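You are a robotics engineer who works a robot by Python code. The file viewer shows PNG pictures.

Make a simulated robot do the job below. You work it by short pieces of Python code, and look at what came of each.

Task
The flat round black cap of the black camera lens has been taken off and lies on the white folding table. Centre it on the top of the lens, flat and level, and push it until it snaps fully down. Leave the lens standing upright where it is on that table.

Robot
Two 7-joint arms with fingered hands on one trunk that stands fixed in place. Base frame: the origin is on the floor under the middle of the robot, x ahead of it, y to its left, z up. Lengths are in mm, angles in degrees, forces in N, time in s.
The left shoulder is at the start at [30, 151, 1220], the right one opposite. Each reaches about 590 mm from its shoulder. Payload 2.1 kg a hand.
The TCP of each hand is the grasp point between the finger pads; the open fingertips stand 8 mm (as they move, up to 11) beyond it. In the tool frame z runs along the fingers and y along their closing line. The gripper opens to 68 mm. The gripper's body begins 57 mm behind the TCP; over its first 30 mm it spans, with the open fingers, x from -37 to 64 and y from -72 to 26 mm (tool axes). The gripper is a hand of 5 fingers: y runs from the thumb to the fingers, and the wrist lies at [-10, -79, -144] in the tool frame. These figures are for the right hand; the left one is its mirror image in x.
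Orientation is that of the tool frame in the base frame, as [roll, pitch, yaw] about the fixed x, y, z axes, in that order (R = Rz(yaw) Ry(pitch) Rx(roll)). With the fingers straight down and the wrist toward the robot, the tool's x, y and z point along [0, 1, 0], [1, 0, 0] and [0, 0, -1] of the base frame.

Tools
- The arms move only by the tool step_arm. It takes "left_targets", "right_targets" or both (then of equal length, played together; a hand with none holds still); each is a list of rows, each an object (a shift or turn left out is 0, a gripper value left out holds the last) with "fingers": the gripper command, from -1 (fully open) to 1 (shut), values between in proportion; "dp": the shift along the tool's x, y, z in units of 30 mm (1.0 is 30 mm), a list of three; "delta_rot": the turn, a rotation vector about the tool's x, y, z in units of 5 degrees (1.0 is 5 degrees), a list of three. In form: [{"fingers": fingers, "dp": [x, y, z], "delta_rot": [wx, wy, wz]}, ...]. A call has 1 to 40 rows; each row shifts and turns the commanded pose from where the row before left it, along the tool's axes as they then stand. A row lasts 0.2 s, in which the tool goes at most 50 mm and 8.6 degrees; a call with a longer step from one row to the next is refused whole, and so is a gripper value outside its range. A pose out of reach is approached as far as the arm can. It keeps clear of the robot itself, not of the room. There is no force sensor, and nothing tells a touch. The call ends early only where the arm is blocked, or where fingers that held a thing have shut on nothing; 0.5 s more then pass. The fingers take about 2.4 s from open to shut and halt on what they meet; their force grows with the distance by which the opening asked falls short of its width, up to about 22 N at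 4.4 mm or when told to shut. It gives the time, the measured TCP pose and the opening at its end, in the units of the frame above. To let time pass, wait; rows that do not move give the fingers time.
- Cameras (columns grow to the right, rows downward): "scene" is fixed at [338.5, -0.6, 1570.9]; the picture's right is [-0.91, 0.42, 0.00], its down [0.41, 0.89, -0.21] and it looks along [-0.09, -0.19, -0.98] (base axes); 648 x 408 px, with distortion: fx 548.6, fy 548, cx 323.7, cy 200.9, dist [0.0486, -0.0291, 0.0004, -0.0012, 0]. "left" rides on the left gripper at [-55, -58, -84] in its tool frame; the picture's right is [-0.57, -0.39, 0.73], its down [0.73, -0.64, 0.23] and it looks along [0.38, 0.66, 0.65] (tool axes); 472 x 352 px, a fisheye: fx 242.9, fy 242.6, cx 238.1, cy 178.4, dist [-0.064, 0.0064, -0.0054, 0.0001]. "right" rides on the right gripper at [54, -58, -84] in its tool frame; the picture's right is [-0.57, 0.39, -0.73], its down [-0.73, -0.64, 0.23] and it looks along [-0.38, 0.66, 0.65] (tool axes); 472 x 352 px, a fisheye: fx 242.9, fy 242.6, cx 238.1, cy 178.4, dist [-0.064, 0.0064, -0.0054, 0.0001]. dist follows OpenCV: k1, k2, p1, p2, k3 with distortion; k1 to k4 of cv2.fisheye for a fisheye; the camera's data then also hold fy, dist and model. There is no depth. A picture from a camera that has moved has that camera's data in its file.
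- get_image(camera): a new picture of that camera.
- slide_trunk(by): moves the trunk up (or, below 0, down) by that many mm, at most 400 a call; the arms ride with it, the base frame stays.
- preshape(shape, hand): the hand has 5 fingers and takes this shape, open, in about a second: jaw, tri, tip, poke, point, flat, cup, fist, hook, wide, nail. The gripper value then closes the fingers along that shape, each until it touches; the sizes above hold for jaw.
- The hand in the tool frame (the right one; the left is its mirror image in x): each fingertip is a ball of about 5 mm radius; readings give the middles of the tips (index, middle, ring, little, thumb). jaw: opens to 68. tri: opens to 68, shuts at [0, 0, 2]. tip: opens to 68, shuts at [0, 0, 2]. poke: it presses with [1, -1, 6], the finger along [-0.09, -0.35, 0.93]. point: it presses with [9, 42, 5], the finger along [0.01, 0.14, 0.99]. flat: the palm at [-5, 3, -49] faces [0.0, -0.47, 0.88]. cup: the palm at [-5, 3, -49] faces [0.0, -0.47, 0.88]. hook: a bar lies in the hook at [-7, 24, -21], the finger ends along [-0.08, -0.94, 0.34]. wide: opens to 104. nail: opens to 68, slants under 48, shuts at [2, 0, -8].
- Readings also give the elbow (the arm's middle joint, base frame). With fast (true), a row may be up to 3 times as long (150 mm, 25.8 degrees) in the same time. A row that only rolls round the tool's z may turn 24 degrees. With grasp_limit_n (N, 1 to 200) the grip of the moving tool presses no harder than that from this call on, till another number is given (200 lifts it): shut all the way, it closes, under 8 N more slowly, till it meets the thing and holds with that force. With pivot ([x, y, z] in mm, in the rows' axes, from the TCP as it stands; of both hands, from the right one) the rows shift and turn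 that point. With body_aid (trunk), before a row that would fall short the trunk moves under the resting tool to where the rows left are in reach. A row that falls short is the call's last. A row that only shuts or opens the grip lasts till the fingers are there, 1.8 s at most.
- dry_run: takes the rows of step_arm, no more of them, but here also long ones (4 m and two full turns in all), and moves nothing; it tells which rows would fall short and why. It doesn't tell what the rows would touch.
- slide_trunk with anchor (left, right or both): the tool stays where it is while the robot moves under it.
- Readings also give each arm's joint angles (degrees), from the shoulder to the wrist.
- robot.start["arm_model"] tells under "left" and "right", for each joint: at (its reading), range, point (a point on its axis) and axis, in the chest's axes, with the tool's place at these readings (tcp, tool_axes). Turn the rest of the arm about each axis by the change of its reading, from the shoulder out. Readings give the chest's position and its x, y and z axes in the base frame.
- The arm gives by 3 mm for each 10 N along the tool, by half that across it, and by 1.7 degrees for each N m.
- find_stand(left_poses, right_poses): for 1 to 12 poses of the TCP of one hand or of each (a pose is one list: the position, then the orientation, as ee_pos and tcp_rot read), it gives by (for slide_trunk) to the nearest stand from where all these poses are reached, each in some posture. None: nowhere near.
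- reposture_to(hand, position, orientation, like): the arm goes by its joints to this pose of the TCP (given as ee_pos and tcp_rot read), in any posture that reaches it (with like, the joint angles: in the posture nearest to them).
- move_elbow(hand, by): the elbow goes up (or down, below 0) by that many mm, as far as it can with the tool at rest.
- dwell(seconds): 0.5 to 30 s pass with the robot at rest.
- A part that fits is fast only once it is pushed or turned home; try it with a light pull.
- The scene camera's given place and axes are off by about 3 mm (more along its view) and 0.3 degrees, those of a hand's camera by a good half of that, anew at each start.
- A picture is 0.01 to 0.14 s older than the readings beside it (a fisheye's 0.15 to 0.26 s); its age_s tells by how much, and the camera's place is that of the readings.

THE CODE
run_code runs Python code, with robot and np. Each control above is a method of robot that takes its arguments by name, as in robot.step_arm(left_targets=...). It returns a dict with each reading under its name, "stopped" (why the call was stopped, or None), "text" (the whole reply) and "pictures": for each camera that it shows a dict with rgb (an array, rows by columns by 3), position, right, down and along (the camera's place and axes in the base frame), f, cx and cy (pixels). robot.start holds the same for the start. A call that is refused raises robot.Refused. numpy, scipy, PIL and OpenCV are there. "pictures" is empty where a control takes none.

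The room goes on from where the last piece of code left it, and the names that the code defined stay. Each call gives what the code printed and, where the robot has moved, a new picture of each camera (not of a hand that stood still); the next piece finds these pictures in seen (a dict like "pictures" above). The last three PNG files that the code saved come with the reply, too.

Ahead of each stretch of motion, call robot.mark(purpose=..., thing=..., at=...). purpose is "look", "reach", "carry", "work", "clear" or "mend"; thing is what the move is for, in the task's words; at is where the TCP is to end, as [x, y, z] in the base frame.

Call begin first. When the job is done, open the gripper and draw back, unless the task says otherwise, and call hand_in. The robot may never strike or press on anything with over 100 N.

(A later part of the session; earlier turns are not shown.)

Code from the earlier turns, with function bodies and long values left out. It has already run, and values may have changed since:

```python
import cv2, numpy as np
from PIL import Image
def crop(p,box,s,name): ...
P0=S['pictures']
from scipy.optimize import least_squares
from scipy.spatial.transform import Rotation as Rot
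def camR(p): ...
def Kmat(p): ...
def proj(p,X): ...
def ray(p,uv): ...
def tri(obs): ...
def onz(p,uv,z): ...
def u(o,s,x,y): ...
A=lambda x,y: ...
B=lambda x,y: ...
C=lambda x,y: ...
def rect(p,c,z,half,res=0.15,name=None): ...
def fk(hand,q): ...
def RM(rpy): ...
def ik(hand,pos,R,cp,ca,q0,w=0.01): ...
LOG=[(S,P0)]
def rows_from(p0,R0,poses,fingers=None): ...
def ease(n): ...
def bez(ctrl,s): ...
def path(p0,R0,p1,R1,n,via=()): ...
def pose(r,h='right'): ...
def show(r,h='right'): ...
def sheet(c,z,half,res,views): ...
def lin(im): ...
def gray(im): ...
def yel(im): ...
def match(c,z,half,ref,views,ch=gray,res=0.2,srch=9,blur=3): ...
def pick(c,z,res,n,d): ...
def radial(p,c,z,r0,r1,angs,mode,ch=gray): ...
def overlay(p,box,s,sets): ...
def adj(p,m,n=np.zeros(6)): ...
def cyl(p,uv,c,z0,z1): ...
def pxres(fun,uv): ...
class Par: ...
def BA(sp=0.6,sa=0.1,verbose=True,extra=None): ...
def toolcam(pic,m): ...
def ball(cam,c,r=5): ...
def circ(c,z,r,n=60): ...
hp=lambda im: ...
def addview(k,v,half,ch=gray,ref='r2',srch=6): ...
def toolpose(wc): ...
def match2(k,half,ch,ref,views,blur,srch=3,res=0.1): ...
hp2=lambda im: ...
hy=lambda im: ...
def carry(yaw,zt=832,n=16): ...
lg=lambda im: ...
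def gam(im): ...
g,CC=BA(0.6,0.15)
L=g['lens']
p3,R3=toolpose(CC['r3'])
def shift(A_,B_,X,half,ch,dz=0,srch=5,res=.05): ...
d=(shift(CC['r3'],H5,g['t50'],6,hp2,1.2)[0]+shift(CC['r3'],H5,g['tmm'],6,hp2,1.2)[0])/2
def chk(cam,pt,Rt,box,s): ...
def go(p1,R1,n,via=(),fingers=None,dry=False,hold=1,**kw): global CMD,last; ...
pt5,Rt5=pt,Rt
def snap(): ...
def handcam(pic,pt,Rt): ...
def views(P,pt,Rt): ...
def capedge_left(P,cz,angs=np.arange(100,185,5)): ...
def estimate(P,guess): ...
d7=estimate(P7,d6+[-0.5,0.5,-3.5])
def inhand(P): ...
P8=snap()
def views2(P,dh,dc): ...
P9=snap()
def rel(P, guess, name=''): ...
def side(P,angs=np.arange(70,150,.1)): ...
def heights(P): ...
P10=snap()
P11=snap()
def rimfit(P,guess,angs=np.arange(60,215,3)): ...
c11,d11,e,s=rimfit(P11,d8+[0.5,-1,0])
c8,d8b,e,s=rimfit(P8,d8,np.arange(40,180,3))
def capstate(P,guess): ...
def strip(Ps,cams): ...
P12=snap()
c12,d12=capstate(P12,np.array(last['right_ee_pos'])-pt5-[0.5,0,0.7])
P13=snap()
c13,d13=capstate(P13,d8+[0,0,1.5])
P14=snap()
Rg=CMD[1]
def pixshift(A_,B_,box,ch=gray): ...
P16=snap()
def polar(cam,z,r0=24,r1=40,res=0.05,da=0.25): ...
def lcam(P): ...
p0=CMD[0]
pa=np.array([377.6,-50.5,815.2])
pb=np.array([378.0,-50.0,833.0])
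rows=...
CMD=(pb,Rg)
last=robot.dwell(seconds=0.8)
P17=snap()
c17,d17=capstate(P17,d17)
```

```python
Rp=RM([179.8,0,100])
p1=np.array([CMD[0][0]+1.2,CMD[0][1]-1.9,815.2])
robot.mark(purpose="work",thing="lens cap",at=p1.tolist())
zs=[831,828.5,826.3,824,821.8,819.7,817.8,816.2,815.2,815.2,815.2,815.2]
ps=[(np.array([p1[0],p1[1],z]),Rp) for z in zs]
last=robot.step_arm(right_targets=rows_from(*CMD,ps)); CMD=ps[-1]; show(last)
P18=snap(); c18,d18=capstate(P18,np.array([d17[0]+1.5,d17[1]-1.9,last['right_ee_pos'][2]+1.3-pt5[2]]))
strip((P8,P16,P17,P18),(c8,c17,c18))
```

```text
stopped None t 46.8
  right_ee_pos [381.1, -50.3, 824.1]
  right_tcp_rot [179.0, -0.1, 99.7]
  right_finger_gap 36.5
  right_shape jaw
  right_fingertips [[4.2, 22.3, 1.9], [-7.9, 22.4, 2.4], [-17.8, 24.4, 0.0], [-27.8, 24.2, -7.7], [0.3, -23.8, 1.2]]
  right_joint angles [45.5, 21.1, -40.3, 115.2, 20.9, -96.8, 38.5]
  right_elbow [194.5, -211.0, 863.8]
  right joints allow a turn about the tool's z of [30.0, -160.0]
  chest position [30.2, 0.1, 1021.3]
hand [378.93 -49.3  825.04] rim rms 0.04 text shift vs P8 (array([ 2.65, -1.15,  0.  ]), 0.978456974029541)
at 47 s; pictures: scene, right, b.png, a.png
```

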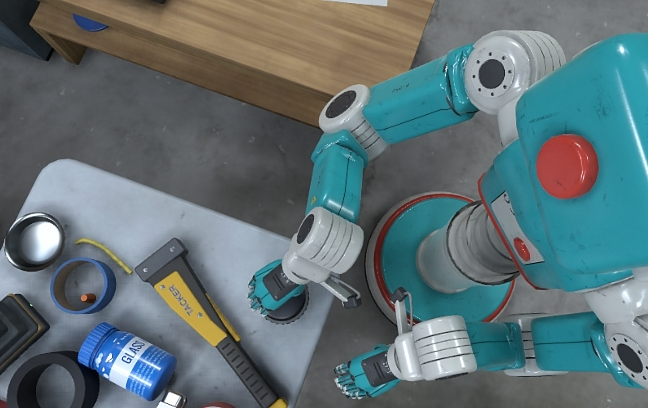

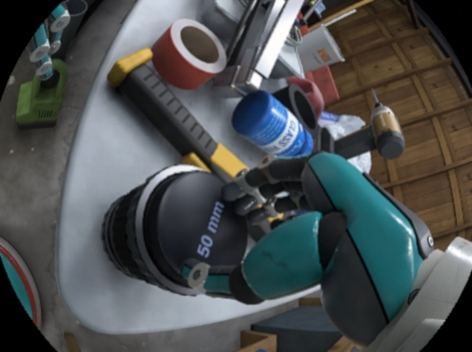

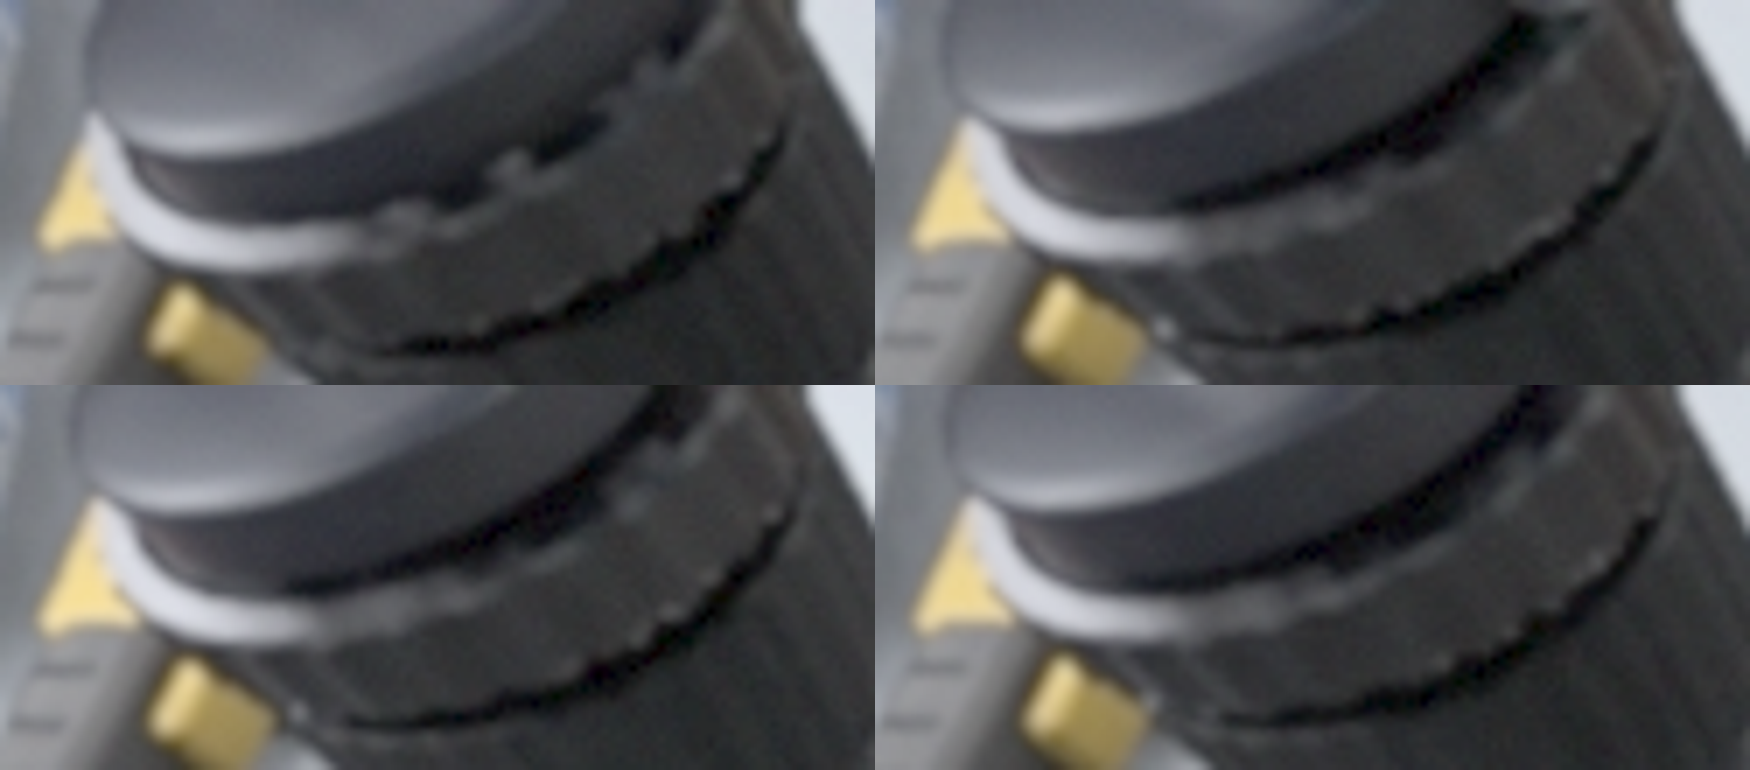

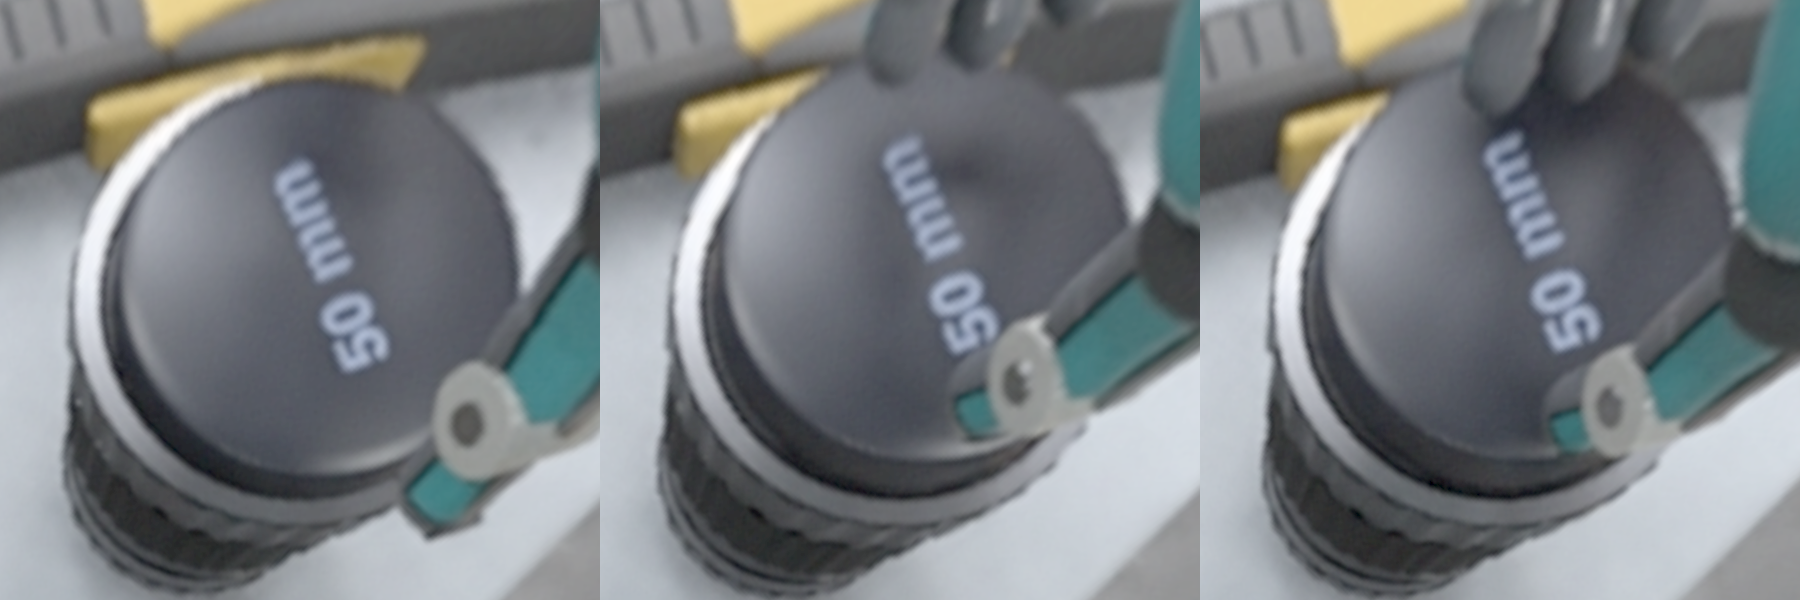

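```python
p1=CMD[0]+[-0.8,0,-7]
robot.mark(purpose="work",thing="lens cap",at=p1.tolist())
go(p1,Rp,5,hold=3)
P19=snap(); c19,d19=capstate(P19,np.array([d18[0],d18[1],last['right_ee_pos'][2]+1.0-pt5[2]]))
strip((P8,P17,P18,P19),(c8,c18,c19))
```

```text
cmd [378.4 -51.9 808.2] [179.8   0.  100. ]
stopped stopped in row 6 (right hand): the arm was blocked; the commanded pose is now the measured one t 48.3
  right_ee_pos [381.1, -50.9, 825.8]
  right_tcp_rot [178.5, -0.3, 99.7]
  right_finger_gap 39.2
  right_shape jaw
  right_fingertips [[5.4, 25.0, 3.5], [-6.7, 24.0, 3.9], [-17.8, 24.4, 0.0], [-27.8, 24.2, -7.7], [0.3, -23.8, 1.2]]
  right_joint angles [45.4, 21.2, -40.1, 116.3, 20.5, -97.0, 38.7]
  right_elbow [193.0, -216.0, 863.1]
  right joints allow a turn about the tool's z of [30.0, -190.0]
  chest position [32.3, -0.8, 1020.8]
hand [376.86 -49.44 825.94] rim rms 0.03 text shift vs P8 (array([ 2.8, -1.1,  0. ]), 0.9782297611236572)
at 48 s; pictures: scene, b.png, a.png
```

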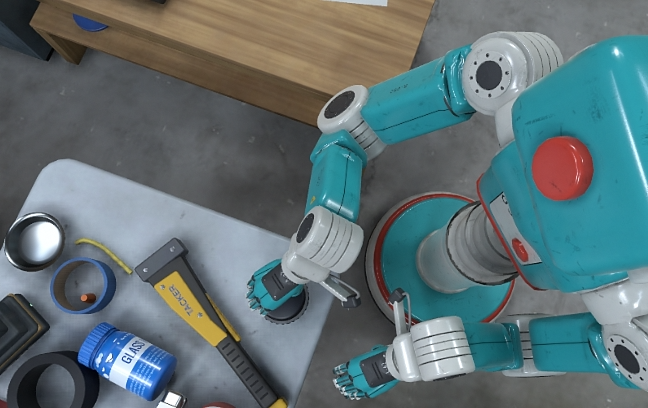

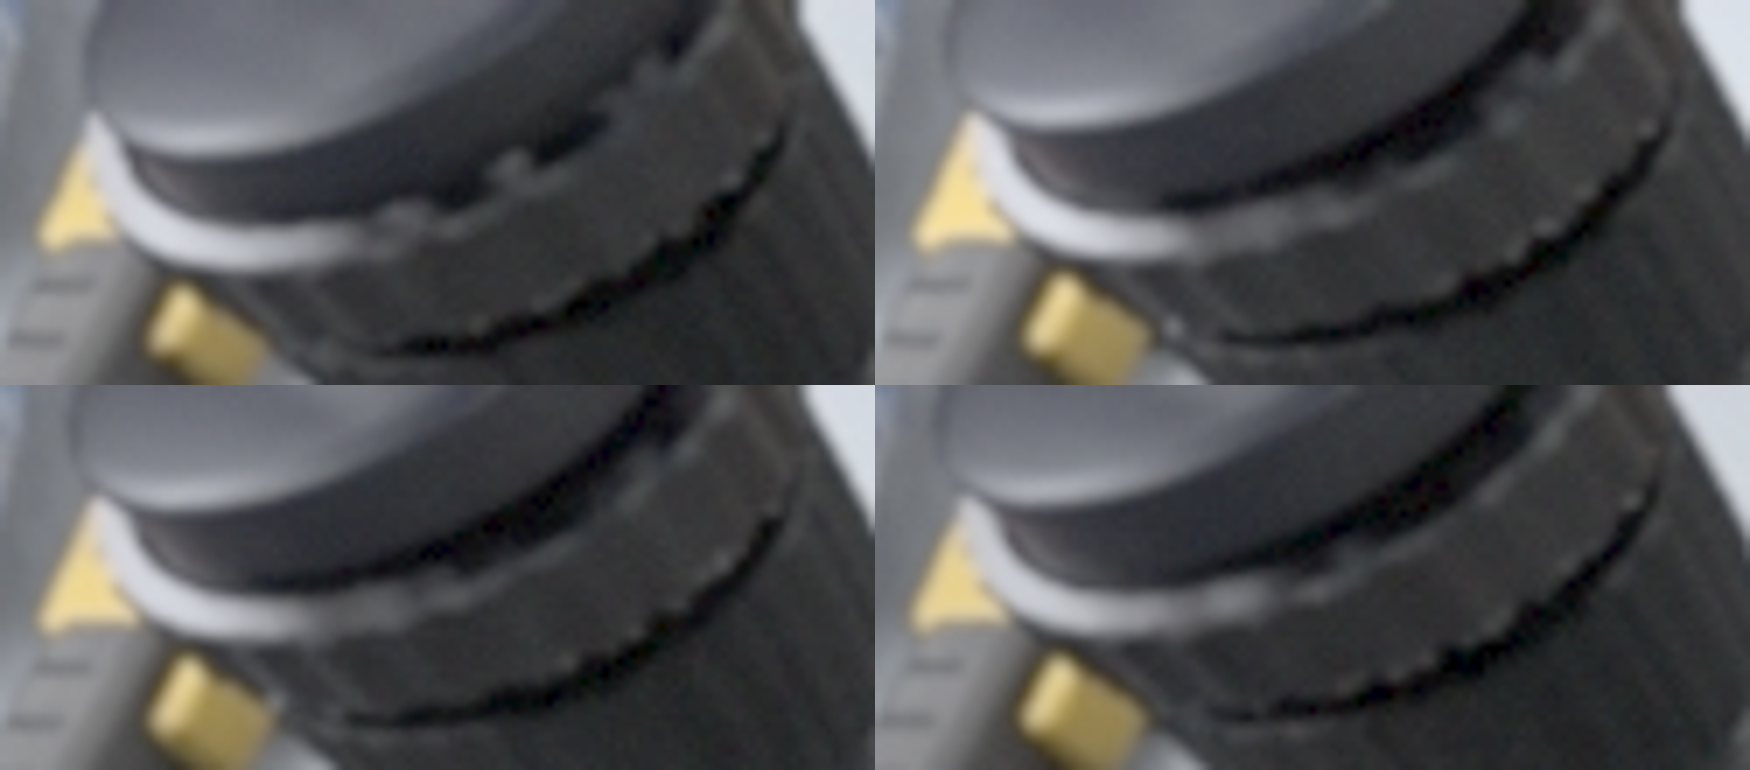

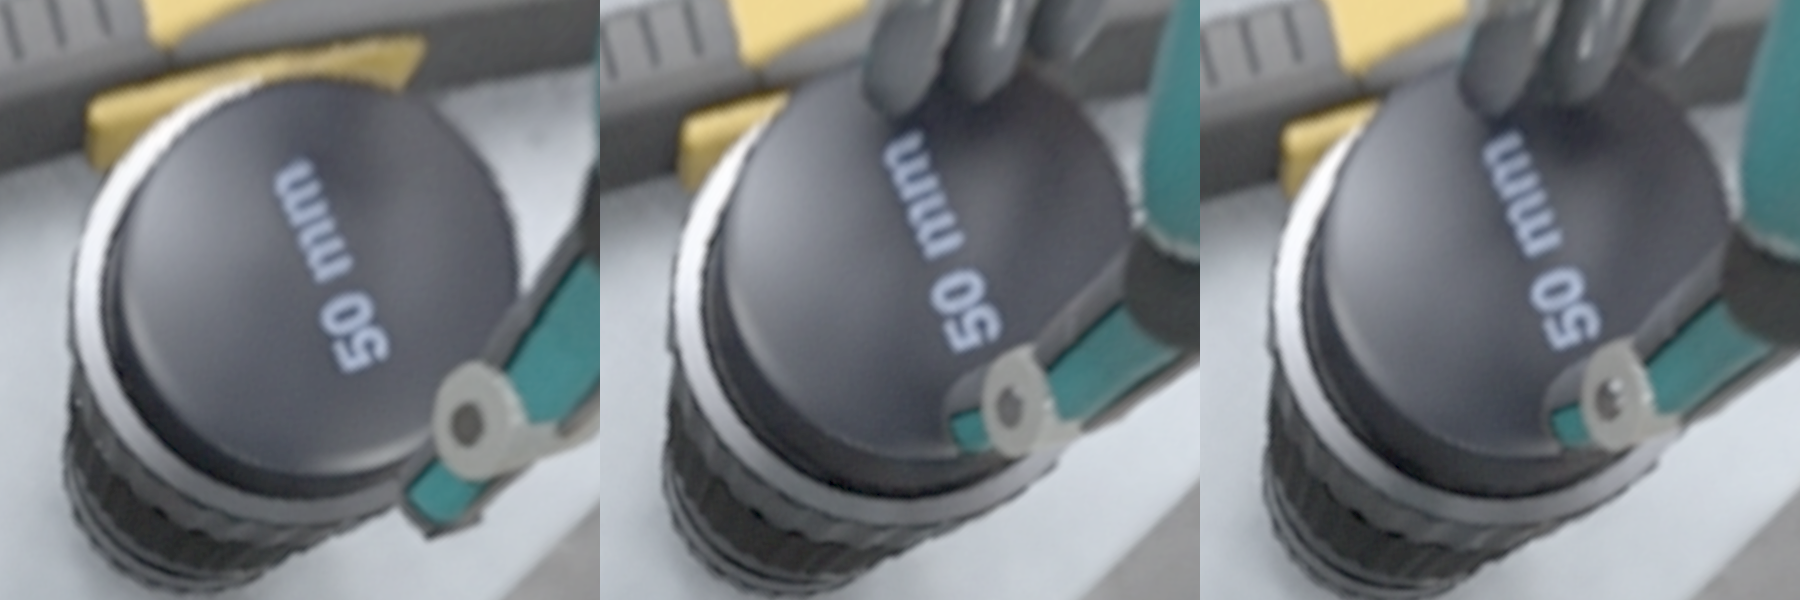

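```python
CMD=pose(last)
p1=np.array([335,-165,868.]); R1=RM([180,0,95])
robot.mark(purpose="clear",thing="lens cap",at=p1.tolist())
via=[CMD[0]+[0,0,32],CMD[0]+[-3,-8,48]]
fing=[-0.06,-0.06,-0.06,-0.06,-0.25,-0.45,-0.65,-0.85,-1,-1,-1,-1]
rows=rows_from(*CMD,path(*CMD,p1,R1,12,via),fing)
t=robot.dry_run(right_targets=rows)['text']; print(t)
if t.startswith('every row'):
    go(p1,R1,12,via=via,fingers=fing,hold=1)
    P20=snap()
    s20=adj(P20['scene'],g['scene'])
    Image.fromarray(gam(np.hstack([rect(adj(P['scene'],g['scene']),L[:2],L[2],50,0.13) for P in (P0,P20)]))).save('a.png')
    Image.fromarray(gam(P20['left']['rgb'])).crop((255,0,425,115)).resize((1190,805),Image.BICUBIC).save('b.png')
```

```text
every row is in reach
right fingertips at the last pose, as now bent (base frame): [[360.0, -158.0, 863.0], [360.0, -170.0, 862.0], [361.0, -181.0, 866.0], [362.0, -191.0, 874.0], [311.0, -168.0, 864.0]]
cmd [ 335. -165.  868.] [180.   0.  95.]
stopped stopped in row 3 (right hand): the held thing left the tool; the commanded pose is now the measured one t 49.2
  right_ee_pos [381.0, -52.4, 834.2]
  right_tcp_rot [178.7, -0.2, 99.2]
  right_finger_gap 34.8
  right_shape jaw
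  right_fingertips [[4.4, 23.0, 2.7], [-6.9, 21.7, 2.9], [-18.0, 22.9, -0.4], [-27.8, 24.2, -7.7], [-0.1, -22.4, 2.2]]
  right_joint angles [46.5, 20.9, -39.4, 117.4, 21.2, -99.7, 39.1]
  right_elbow [196.6, -214.7, 866.3]
  right joints allow a turn about the tool's z of [30.0, -200.0]
  chest position [33.7, -0.4, 1021.3]
at 49 s; pictures: scene, right, a.png, b.png
```

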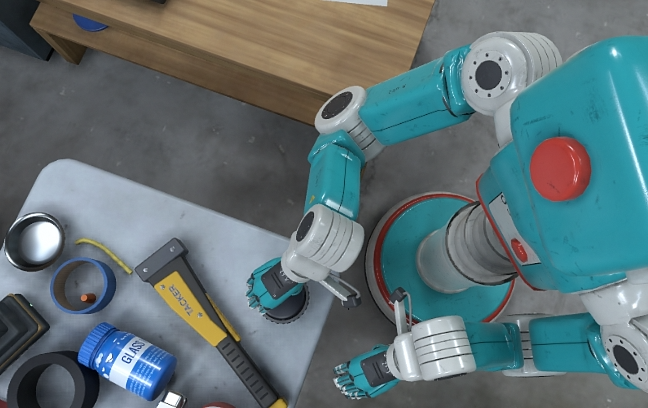

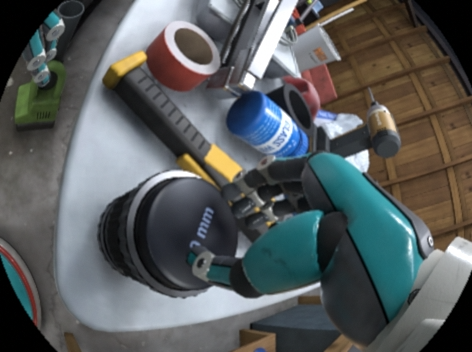

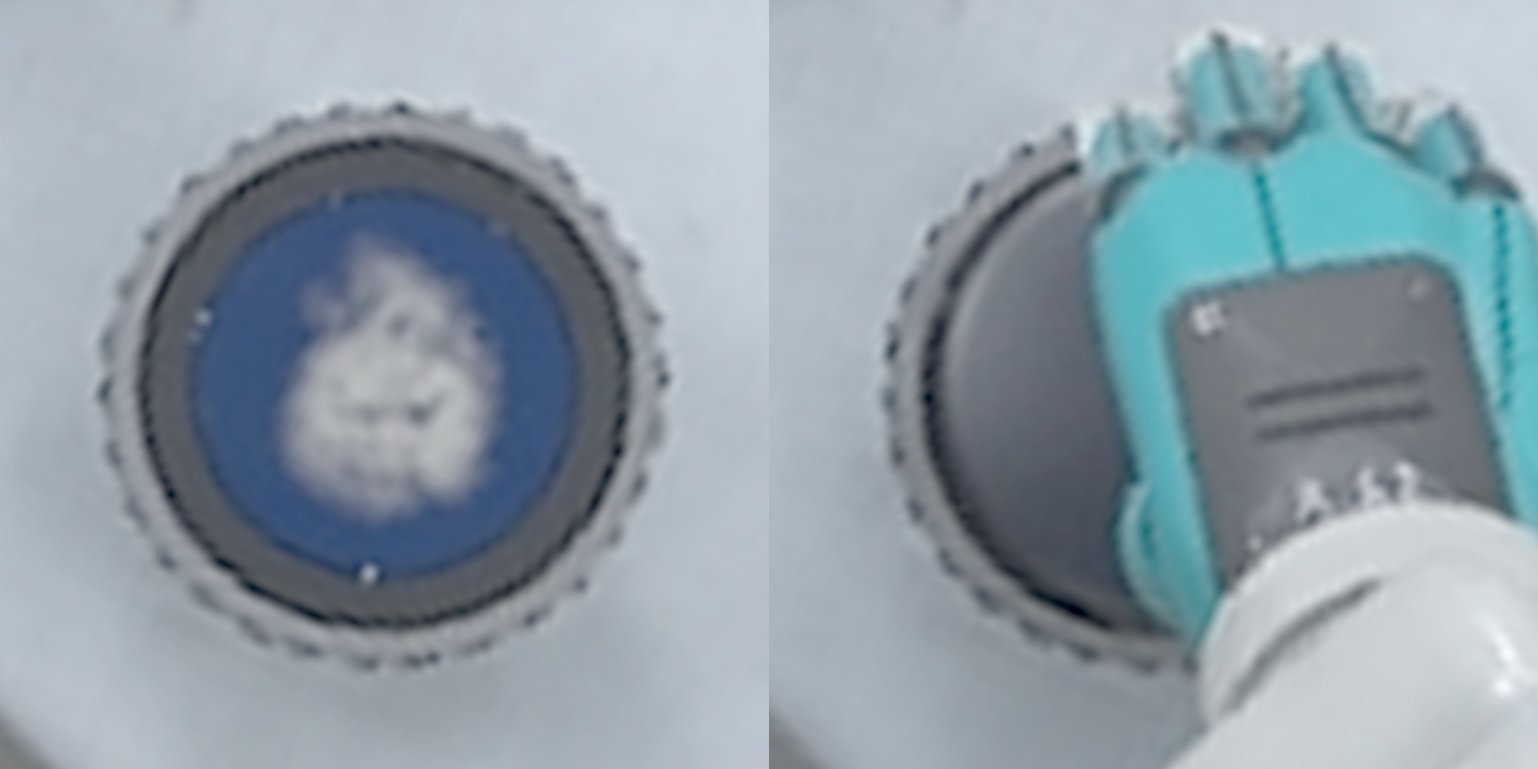

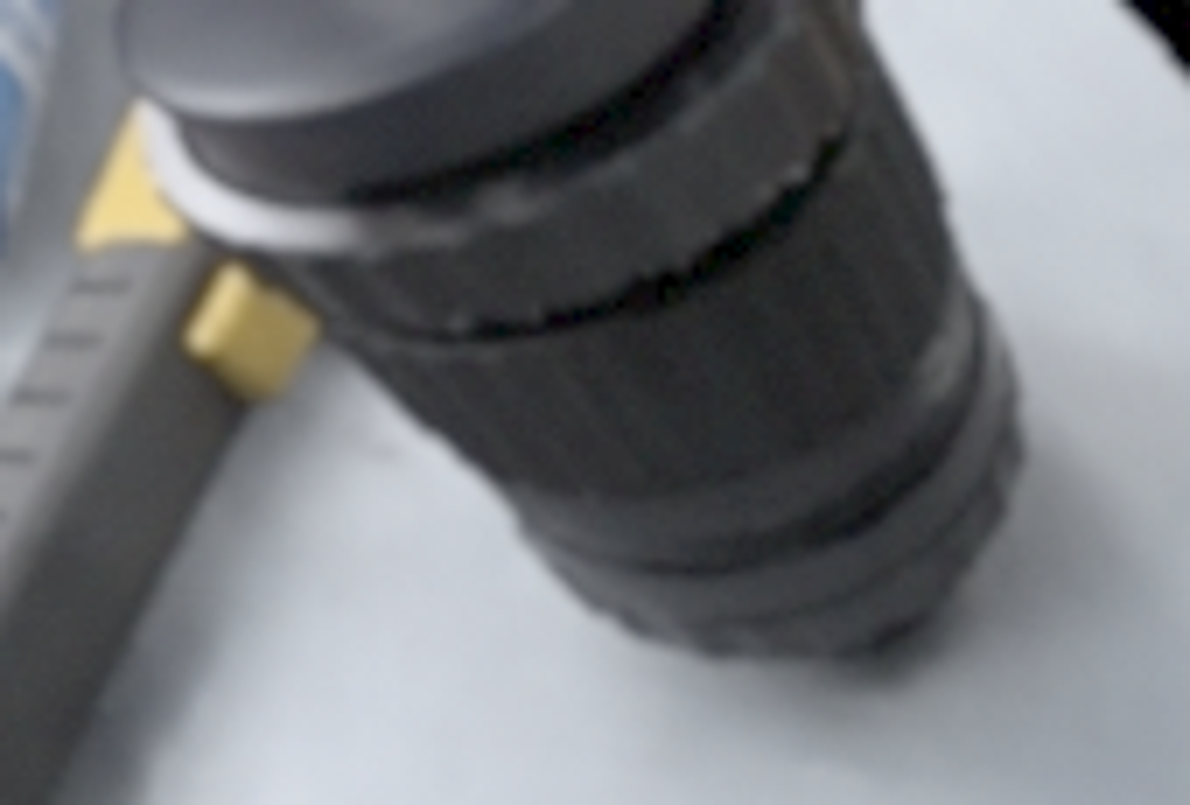

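```python
CMD=pose(last)
robot.mark(purpose="clear",thing="lens cap",at=p1.tolist())
go(p1,R1,10,via=[CMD[0]+[0,0,22],CMD[0]+[-8,-20,38]],fingers=-1,hold=2)
P20=snap()
s20=adj(P20['scene'],g['scene'])
Image.fromarray(gam(np.hstack([rect(adj(P['scene'],g['scene']),L[:2],L[2],50,0.13) for P in (P0,P20)]))).save('a.png')
Image.fromarray(gam(P20['right']['rgb'])).crop((60,0,230,140)).resize((1190,980),Image.BICUBIC).save('b.png')
def cfit(cam,c0,z,r0,r1,mode):
    e=radial(cam,c0,z,r0,r1,np.arange(0,360,4),mode);X=onz(cam,e,z)[:,:2]
    s=least_squares(lambda p:(np.linalg.norm(X-p[:2],axis=1)-p[2])/.2,[*c0,(r0+r1)/2],loss='cauchy');return s.x,len(X)
ring,n=cfit(s20,(378.7,-51.7),L[2],30.5,35,'up');print('ring',ring,n,'start',L)
print('cap',cfit(s20,ring[:2],817.4,27.5,32,'down'))
```

```text
cmd [ 335. -165.  868.] [180.   0.  95.]
stopped None t 52.4
  right_ee_pos [334.8, -164.5, 865.9]
  right_tcp_rot [-180.0, 0.2, 95.0]
  right_finger_gap 62.7
  right_shape jaw
  right_fingertips [[3.9, 38.4, 2.3], [-7.1, 37.9, 3.4], [-17.9, 38.6, 0.1], [-28.2, 36.8, -12.1], [0.4, -39.7, 0.5]]
  right_joint angles [37.6, 48.9, -19.7, 135.5, 44.7, -100.1, 41.3]
  right_elbow [145.5, -309.7, 901.1]
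  right joints allow a turn about the tool's z of [110.0, -220.0]
  chest position [33.4, -1.6, 1019.8]
ring [378.57 -51.25  32.35] 90 start [378.66 -49.77 806.46  32.3 ]
cap (array([378.34, -50.86,  29.57]), 90)
at 52 s; pictures: scene, right, a.png, b.png
```

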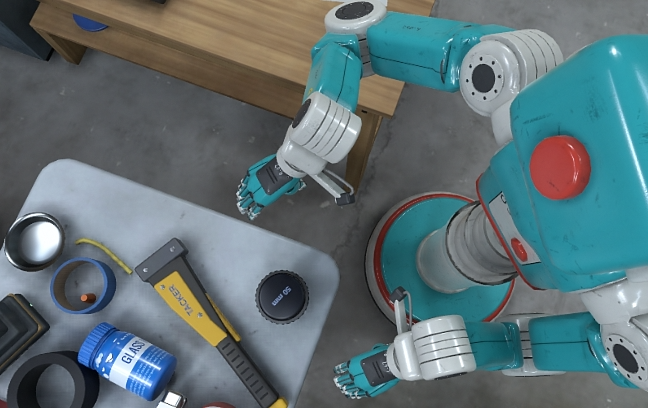

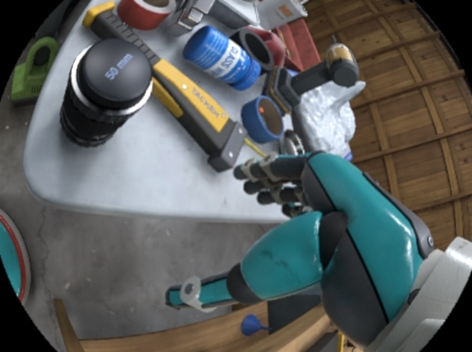

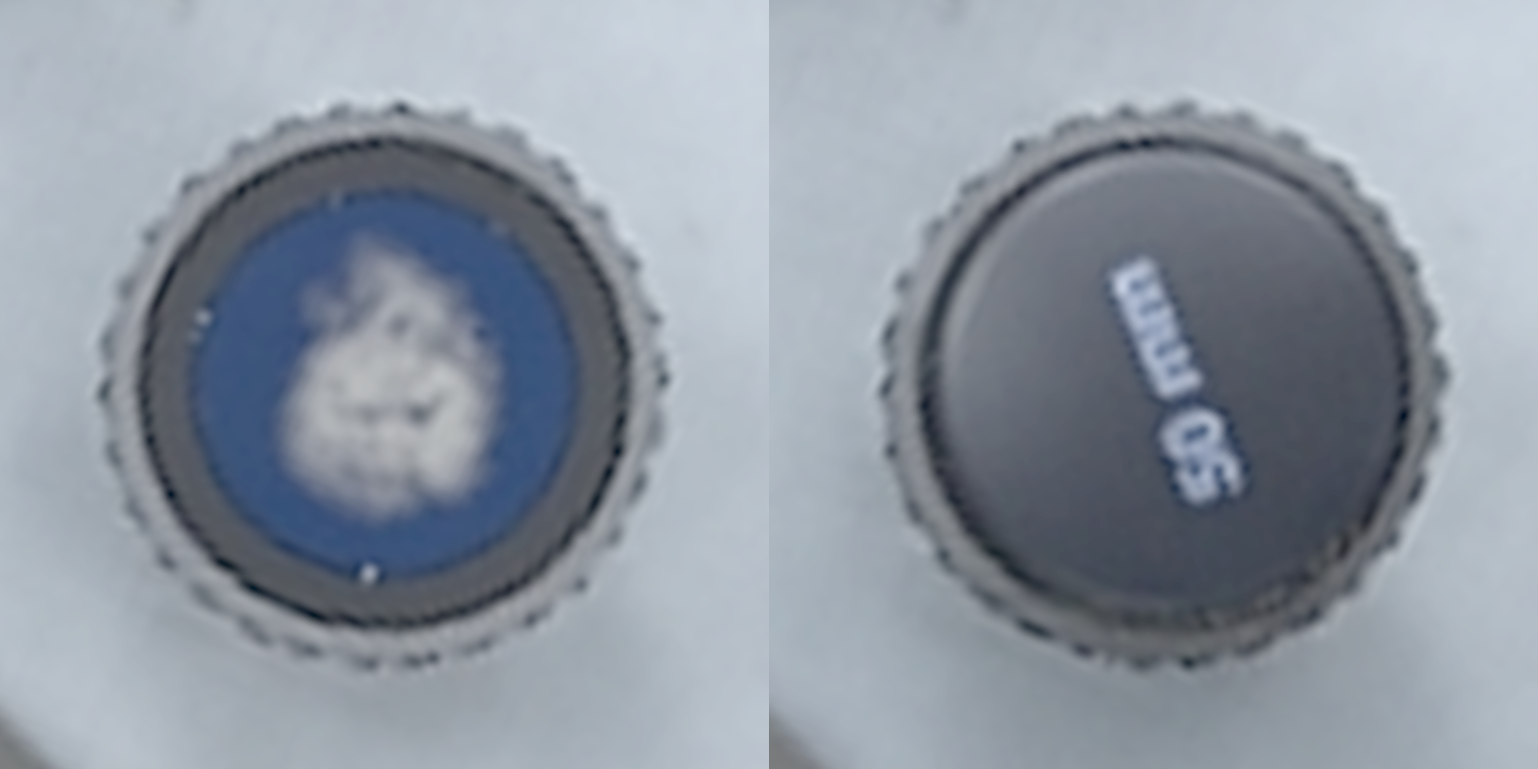

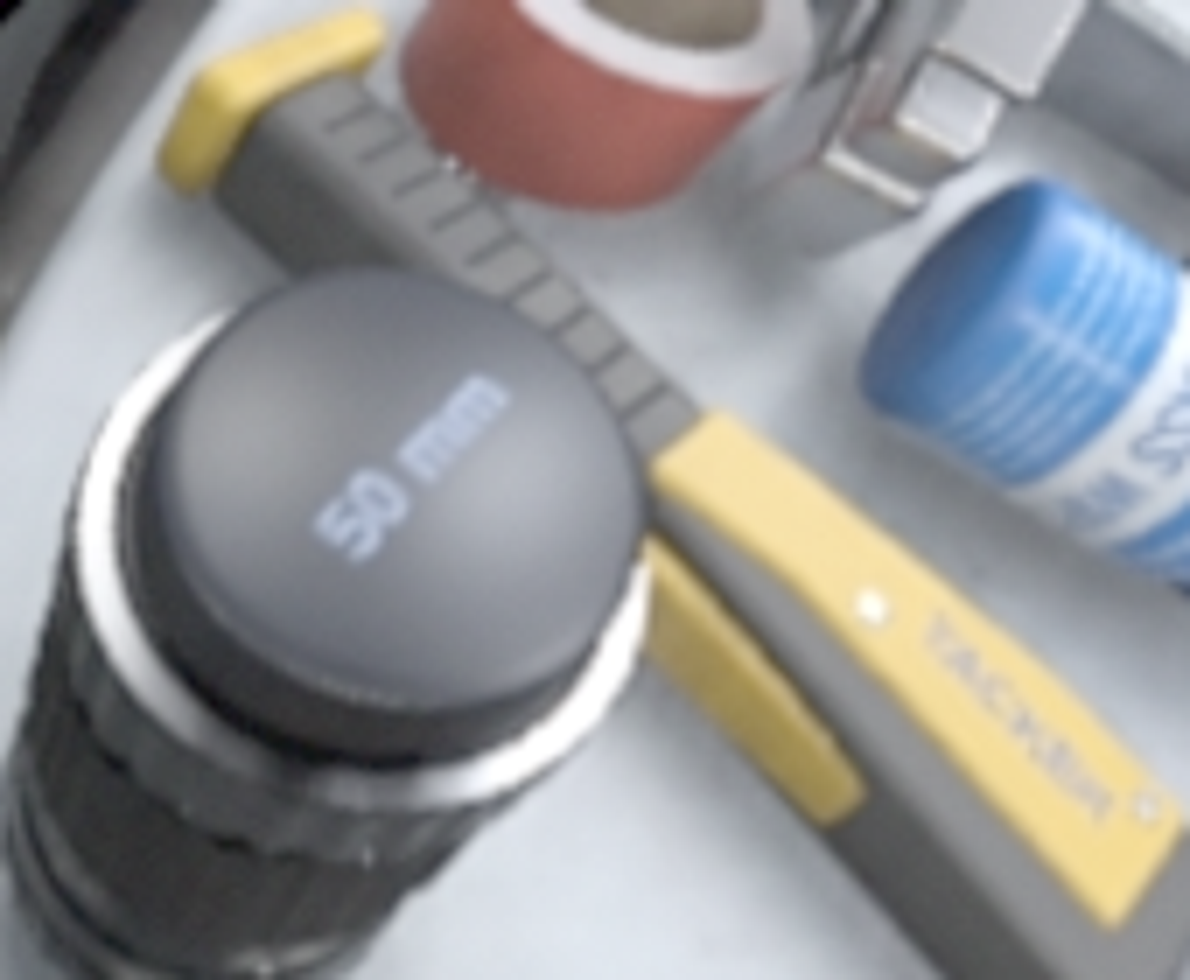

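```python
rr10=[rr for rr,PP in LOG if PP is P10][0]
pt10=np.array(rr10['right_ee_pos'])+[-1,0,1]; Rt10=RM(rr10['right_tcp_rot'])
cr=handcam(P10['right'],pt10,Rt10); cl=dict(CC['l5']);cl['rgb']=P10['left']['rgb']; cs=adj(P10['scene'],g['scene'])
def moved(cam,x):
    # camera in the frame of the displaced lens
    R=Rot.from_rotvec(np.radians([x[3],x[4],0])).as_matrix();q=dict(cam)
    q['position']=L[:3]+R.T@(cam['position']-L[:3]-x[:3]);q['right'],q['down'],q['along']=camR(cam)@R;return q
x=np.array([-12.5,1.5,3,-1,-8.])
for it,(w,) in enumerate([(3,),(2,),(1.5,)]):
    er=radial(moved(cr,x),L,L[2],32.3-w,32.3+w,np.arange(0,220,4),'up');el=radial(moved(cl,x),L,L[2],32.3-1.5*w,32.3+1.5*w,np.arange(70,130,3),'up');es=radial(moved(cs,x),L,L[2],32.3-w,32.3+w,np.arange(20,190,5),'up')
    s=least_squares(lambda x:np.concatenate([(cyl(moved(c_,x),e_,L[:2],L[2],L[2])-L[3]+.1)/sg for c_,e_,sg in ((cr,er,.15),(cl,el,.4),(cs,es,.4))]),x,loss='soft_l1');x=s.x;print(x,s.cost)
m10=moved(cr,x)
print('P10 text shift vs P8',shift(c8,m10,pt5+d7+Rt5@(R3.T@(g['t50']+d-p3)),5,hp2,0))
c9b,_=capstate(P9,np.array([4,-2,-8.6]))
Image.fromarray(gam(np.hstack([rect(cc,L[:2],L[2],48,0.16) for cc in (c9b,m10,c12)]))).save('a.png')
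def chk2(cam,box,s):
    q=dict(cam);q['rgb']=gam(q['rgb'])
    return overlay(q,box,s,[(proj(cam,circ(L,L[2],L[3])),(0,255,0)),(proj(cam,circ(L,814.2,30.4)),(0,255,255)),(proj(cam,circ(L,817.4,30.4)),(255,255,0))])
Image.fromarray(np.vstack([chk2(c_,(255,0,405,55),8) for c_ in (lcam(P9),moved(cl,x),lcam(P12))])).save('b.png')
```

```text
[-13.87   1.47   2.32  -4.   -10.34] 83.03828680296897
[-13.87   1.49   2.26  -3.35 -10.33] 88.95425914363317
[-13.86   1.49   2.22  -3.3  -10.31] 85.47994235426208
P10 text shift vs P8 (array([-0.3 ,  0.55,  0.  ]), 0.957926869392395)
hand [381.79 -49.58 822.05] rim rms 0.05 text shift vs P8 (array([ 0.2 , -0.05,  0.  ]), 0.9864010810852051)
at 52 s; pictures: a.png, b.png
```

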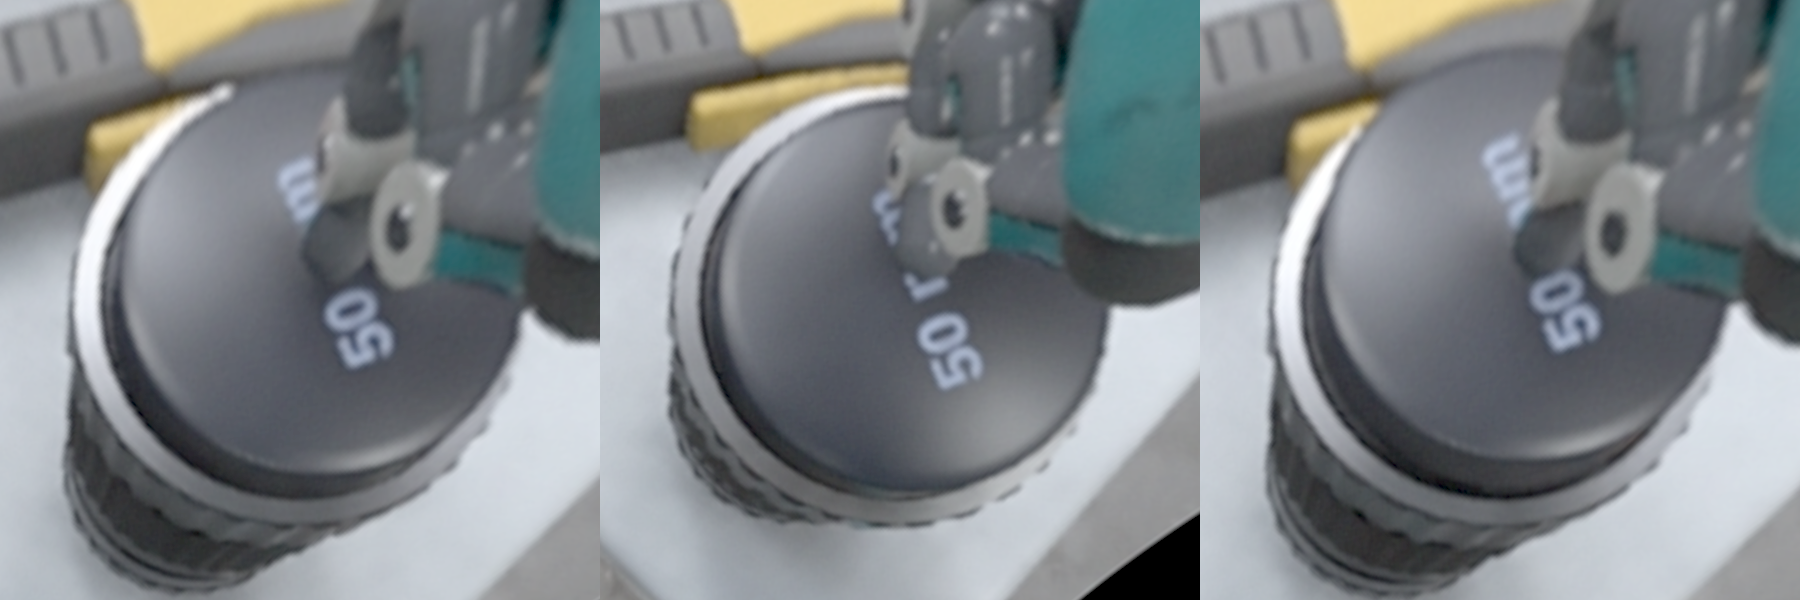

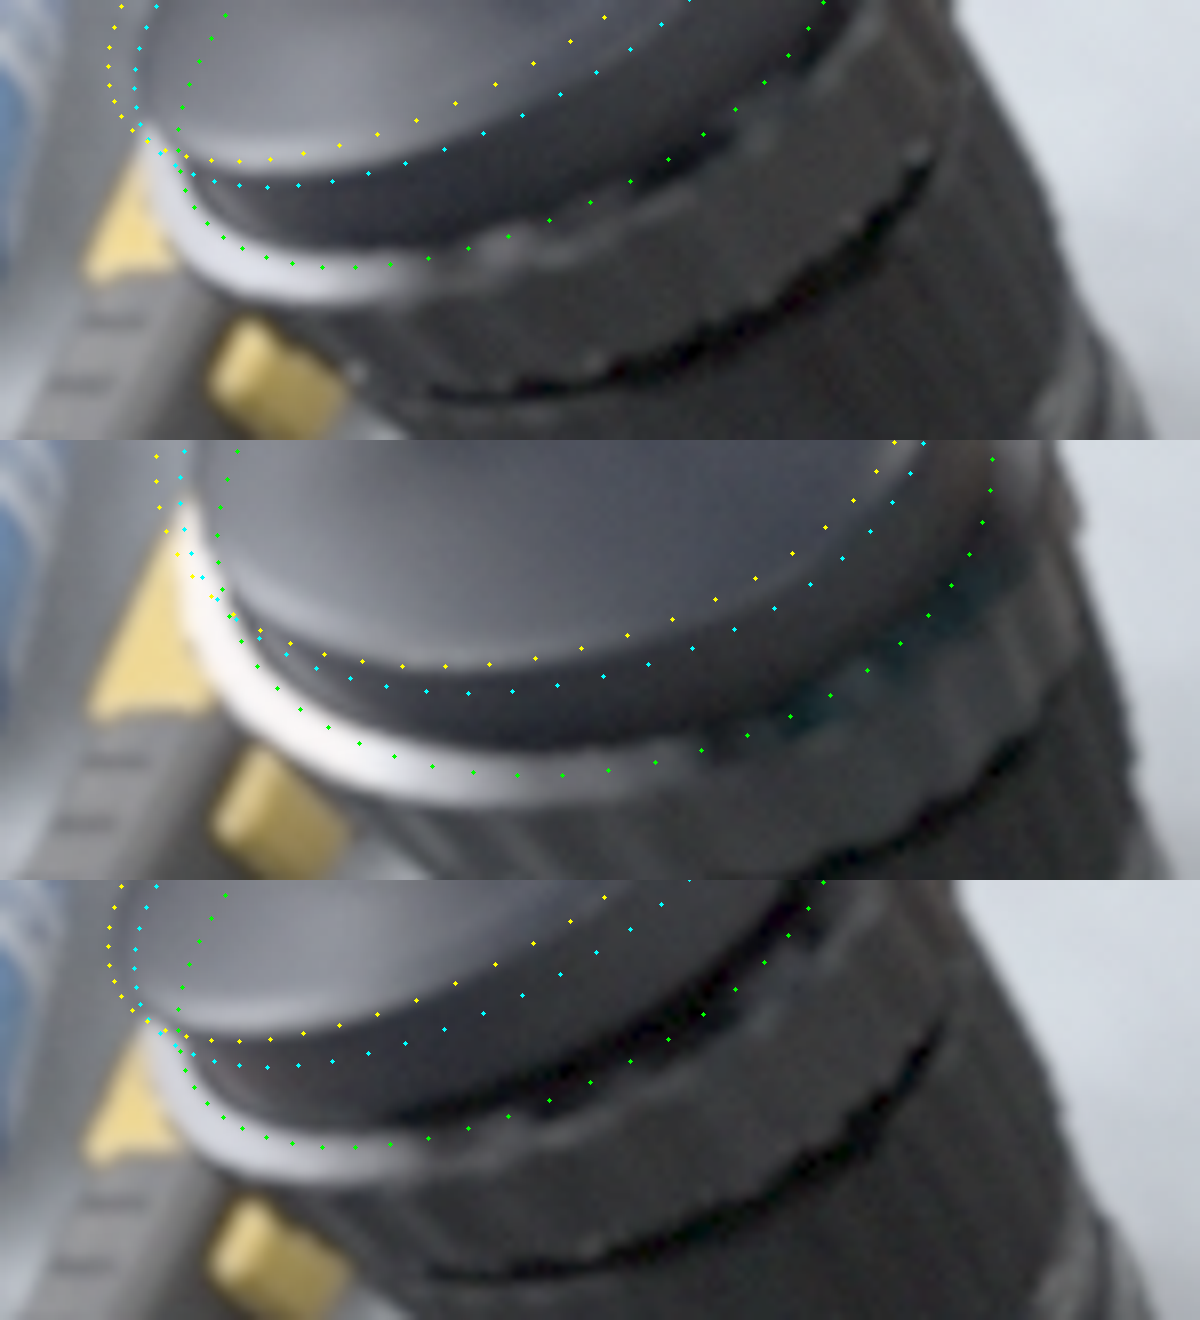

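Request:
hand_in()

```text
Handed in.
```

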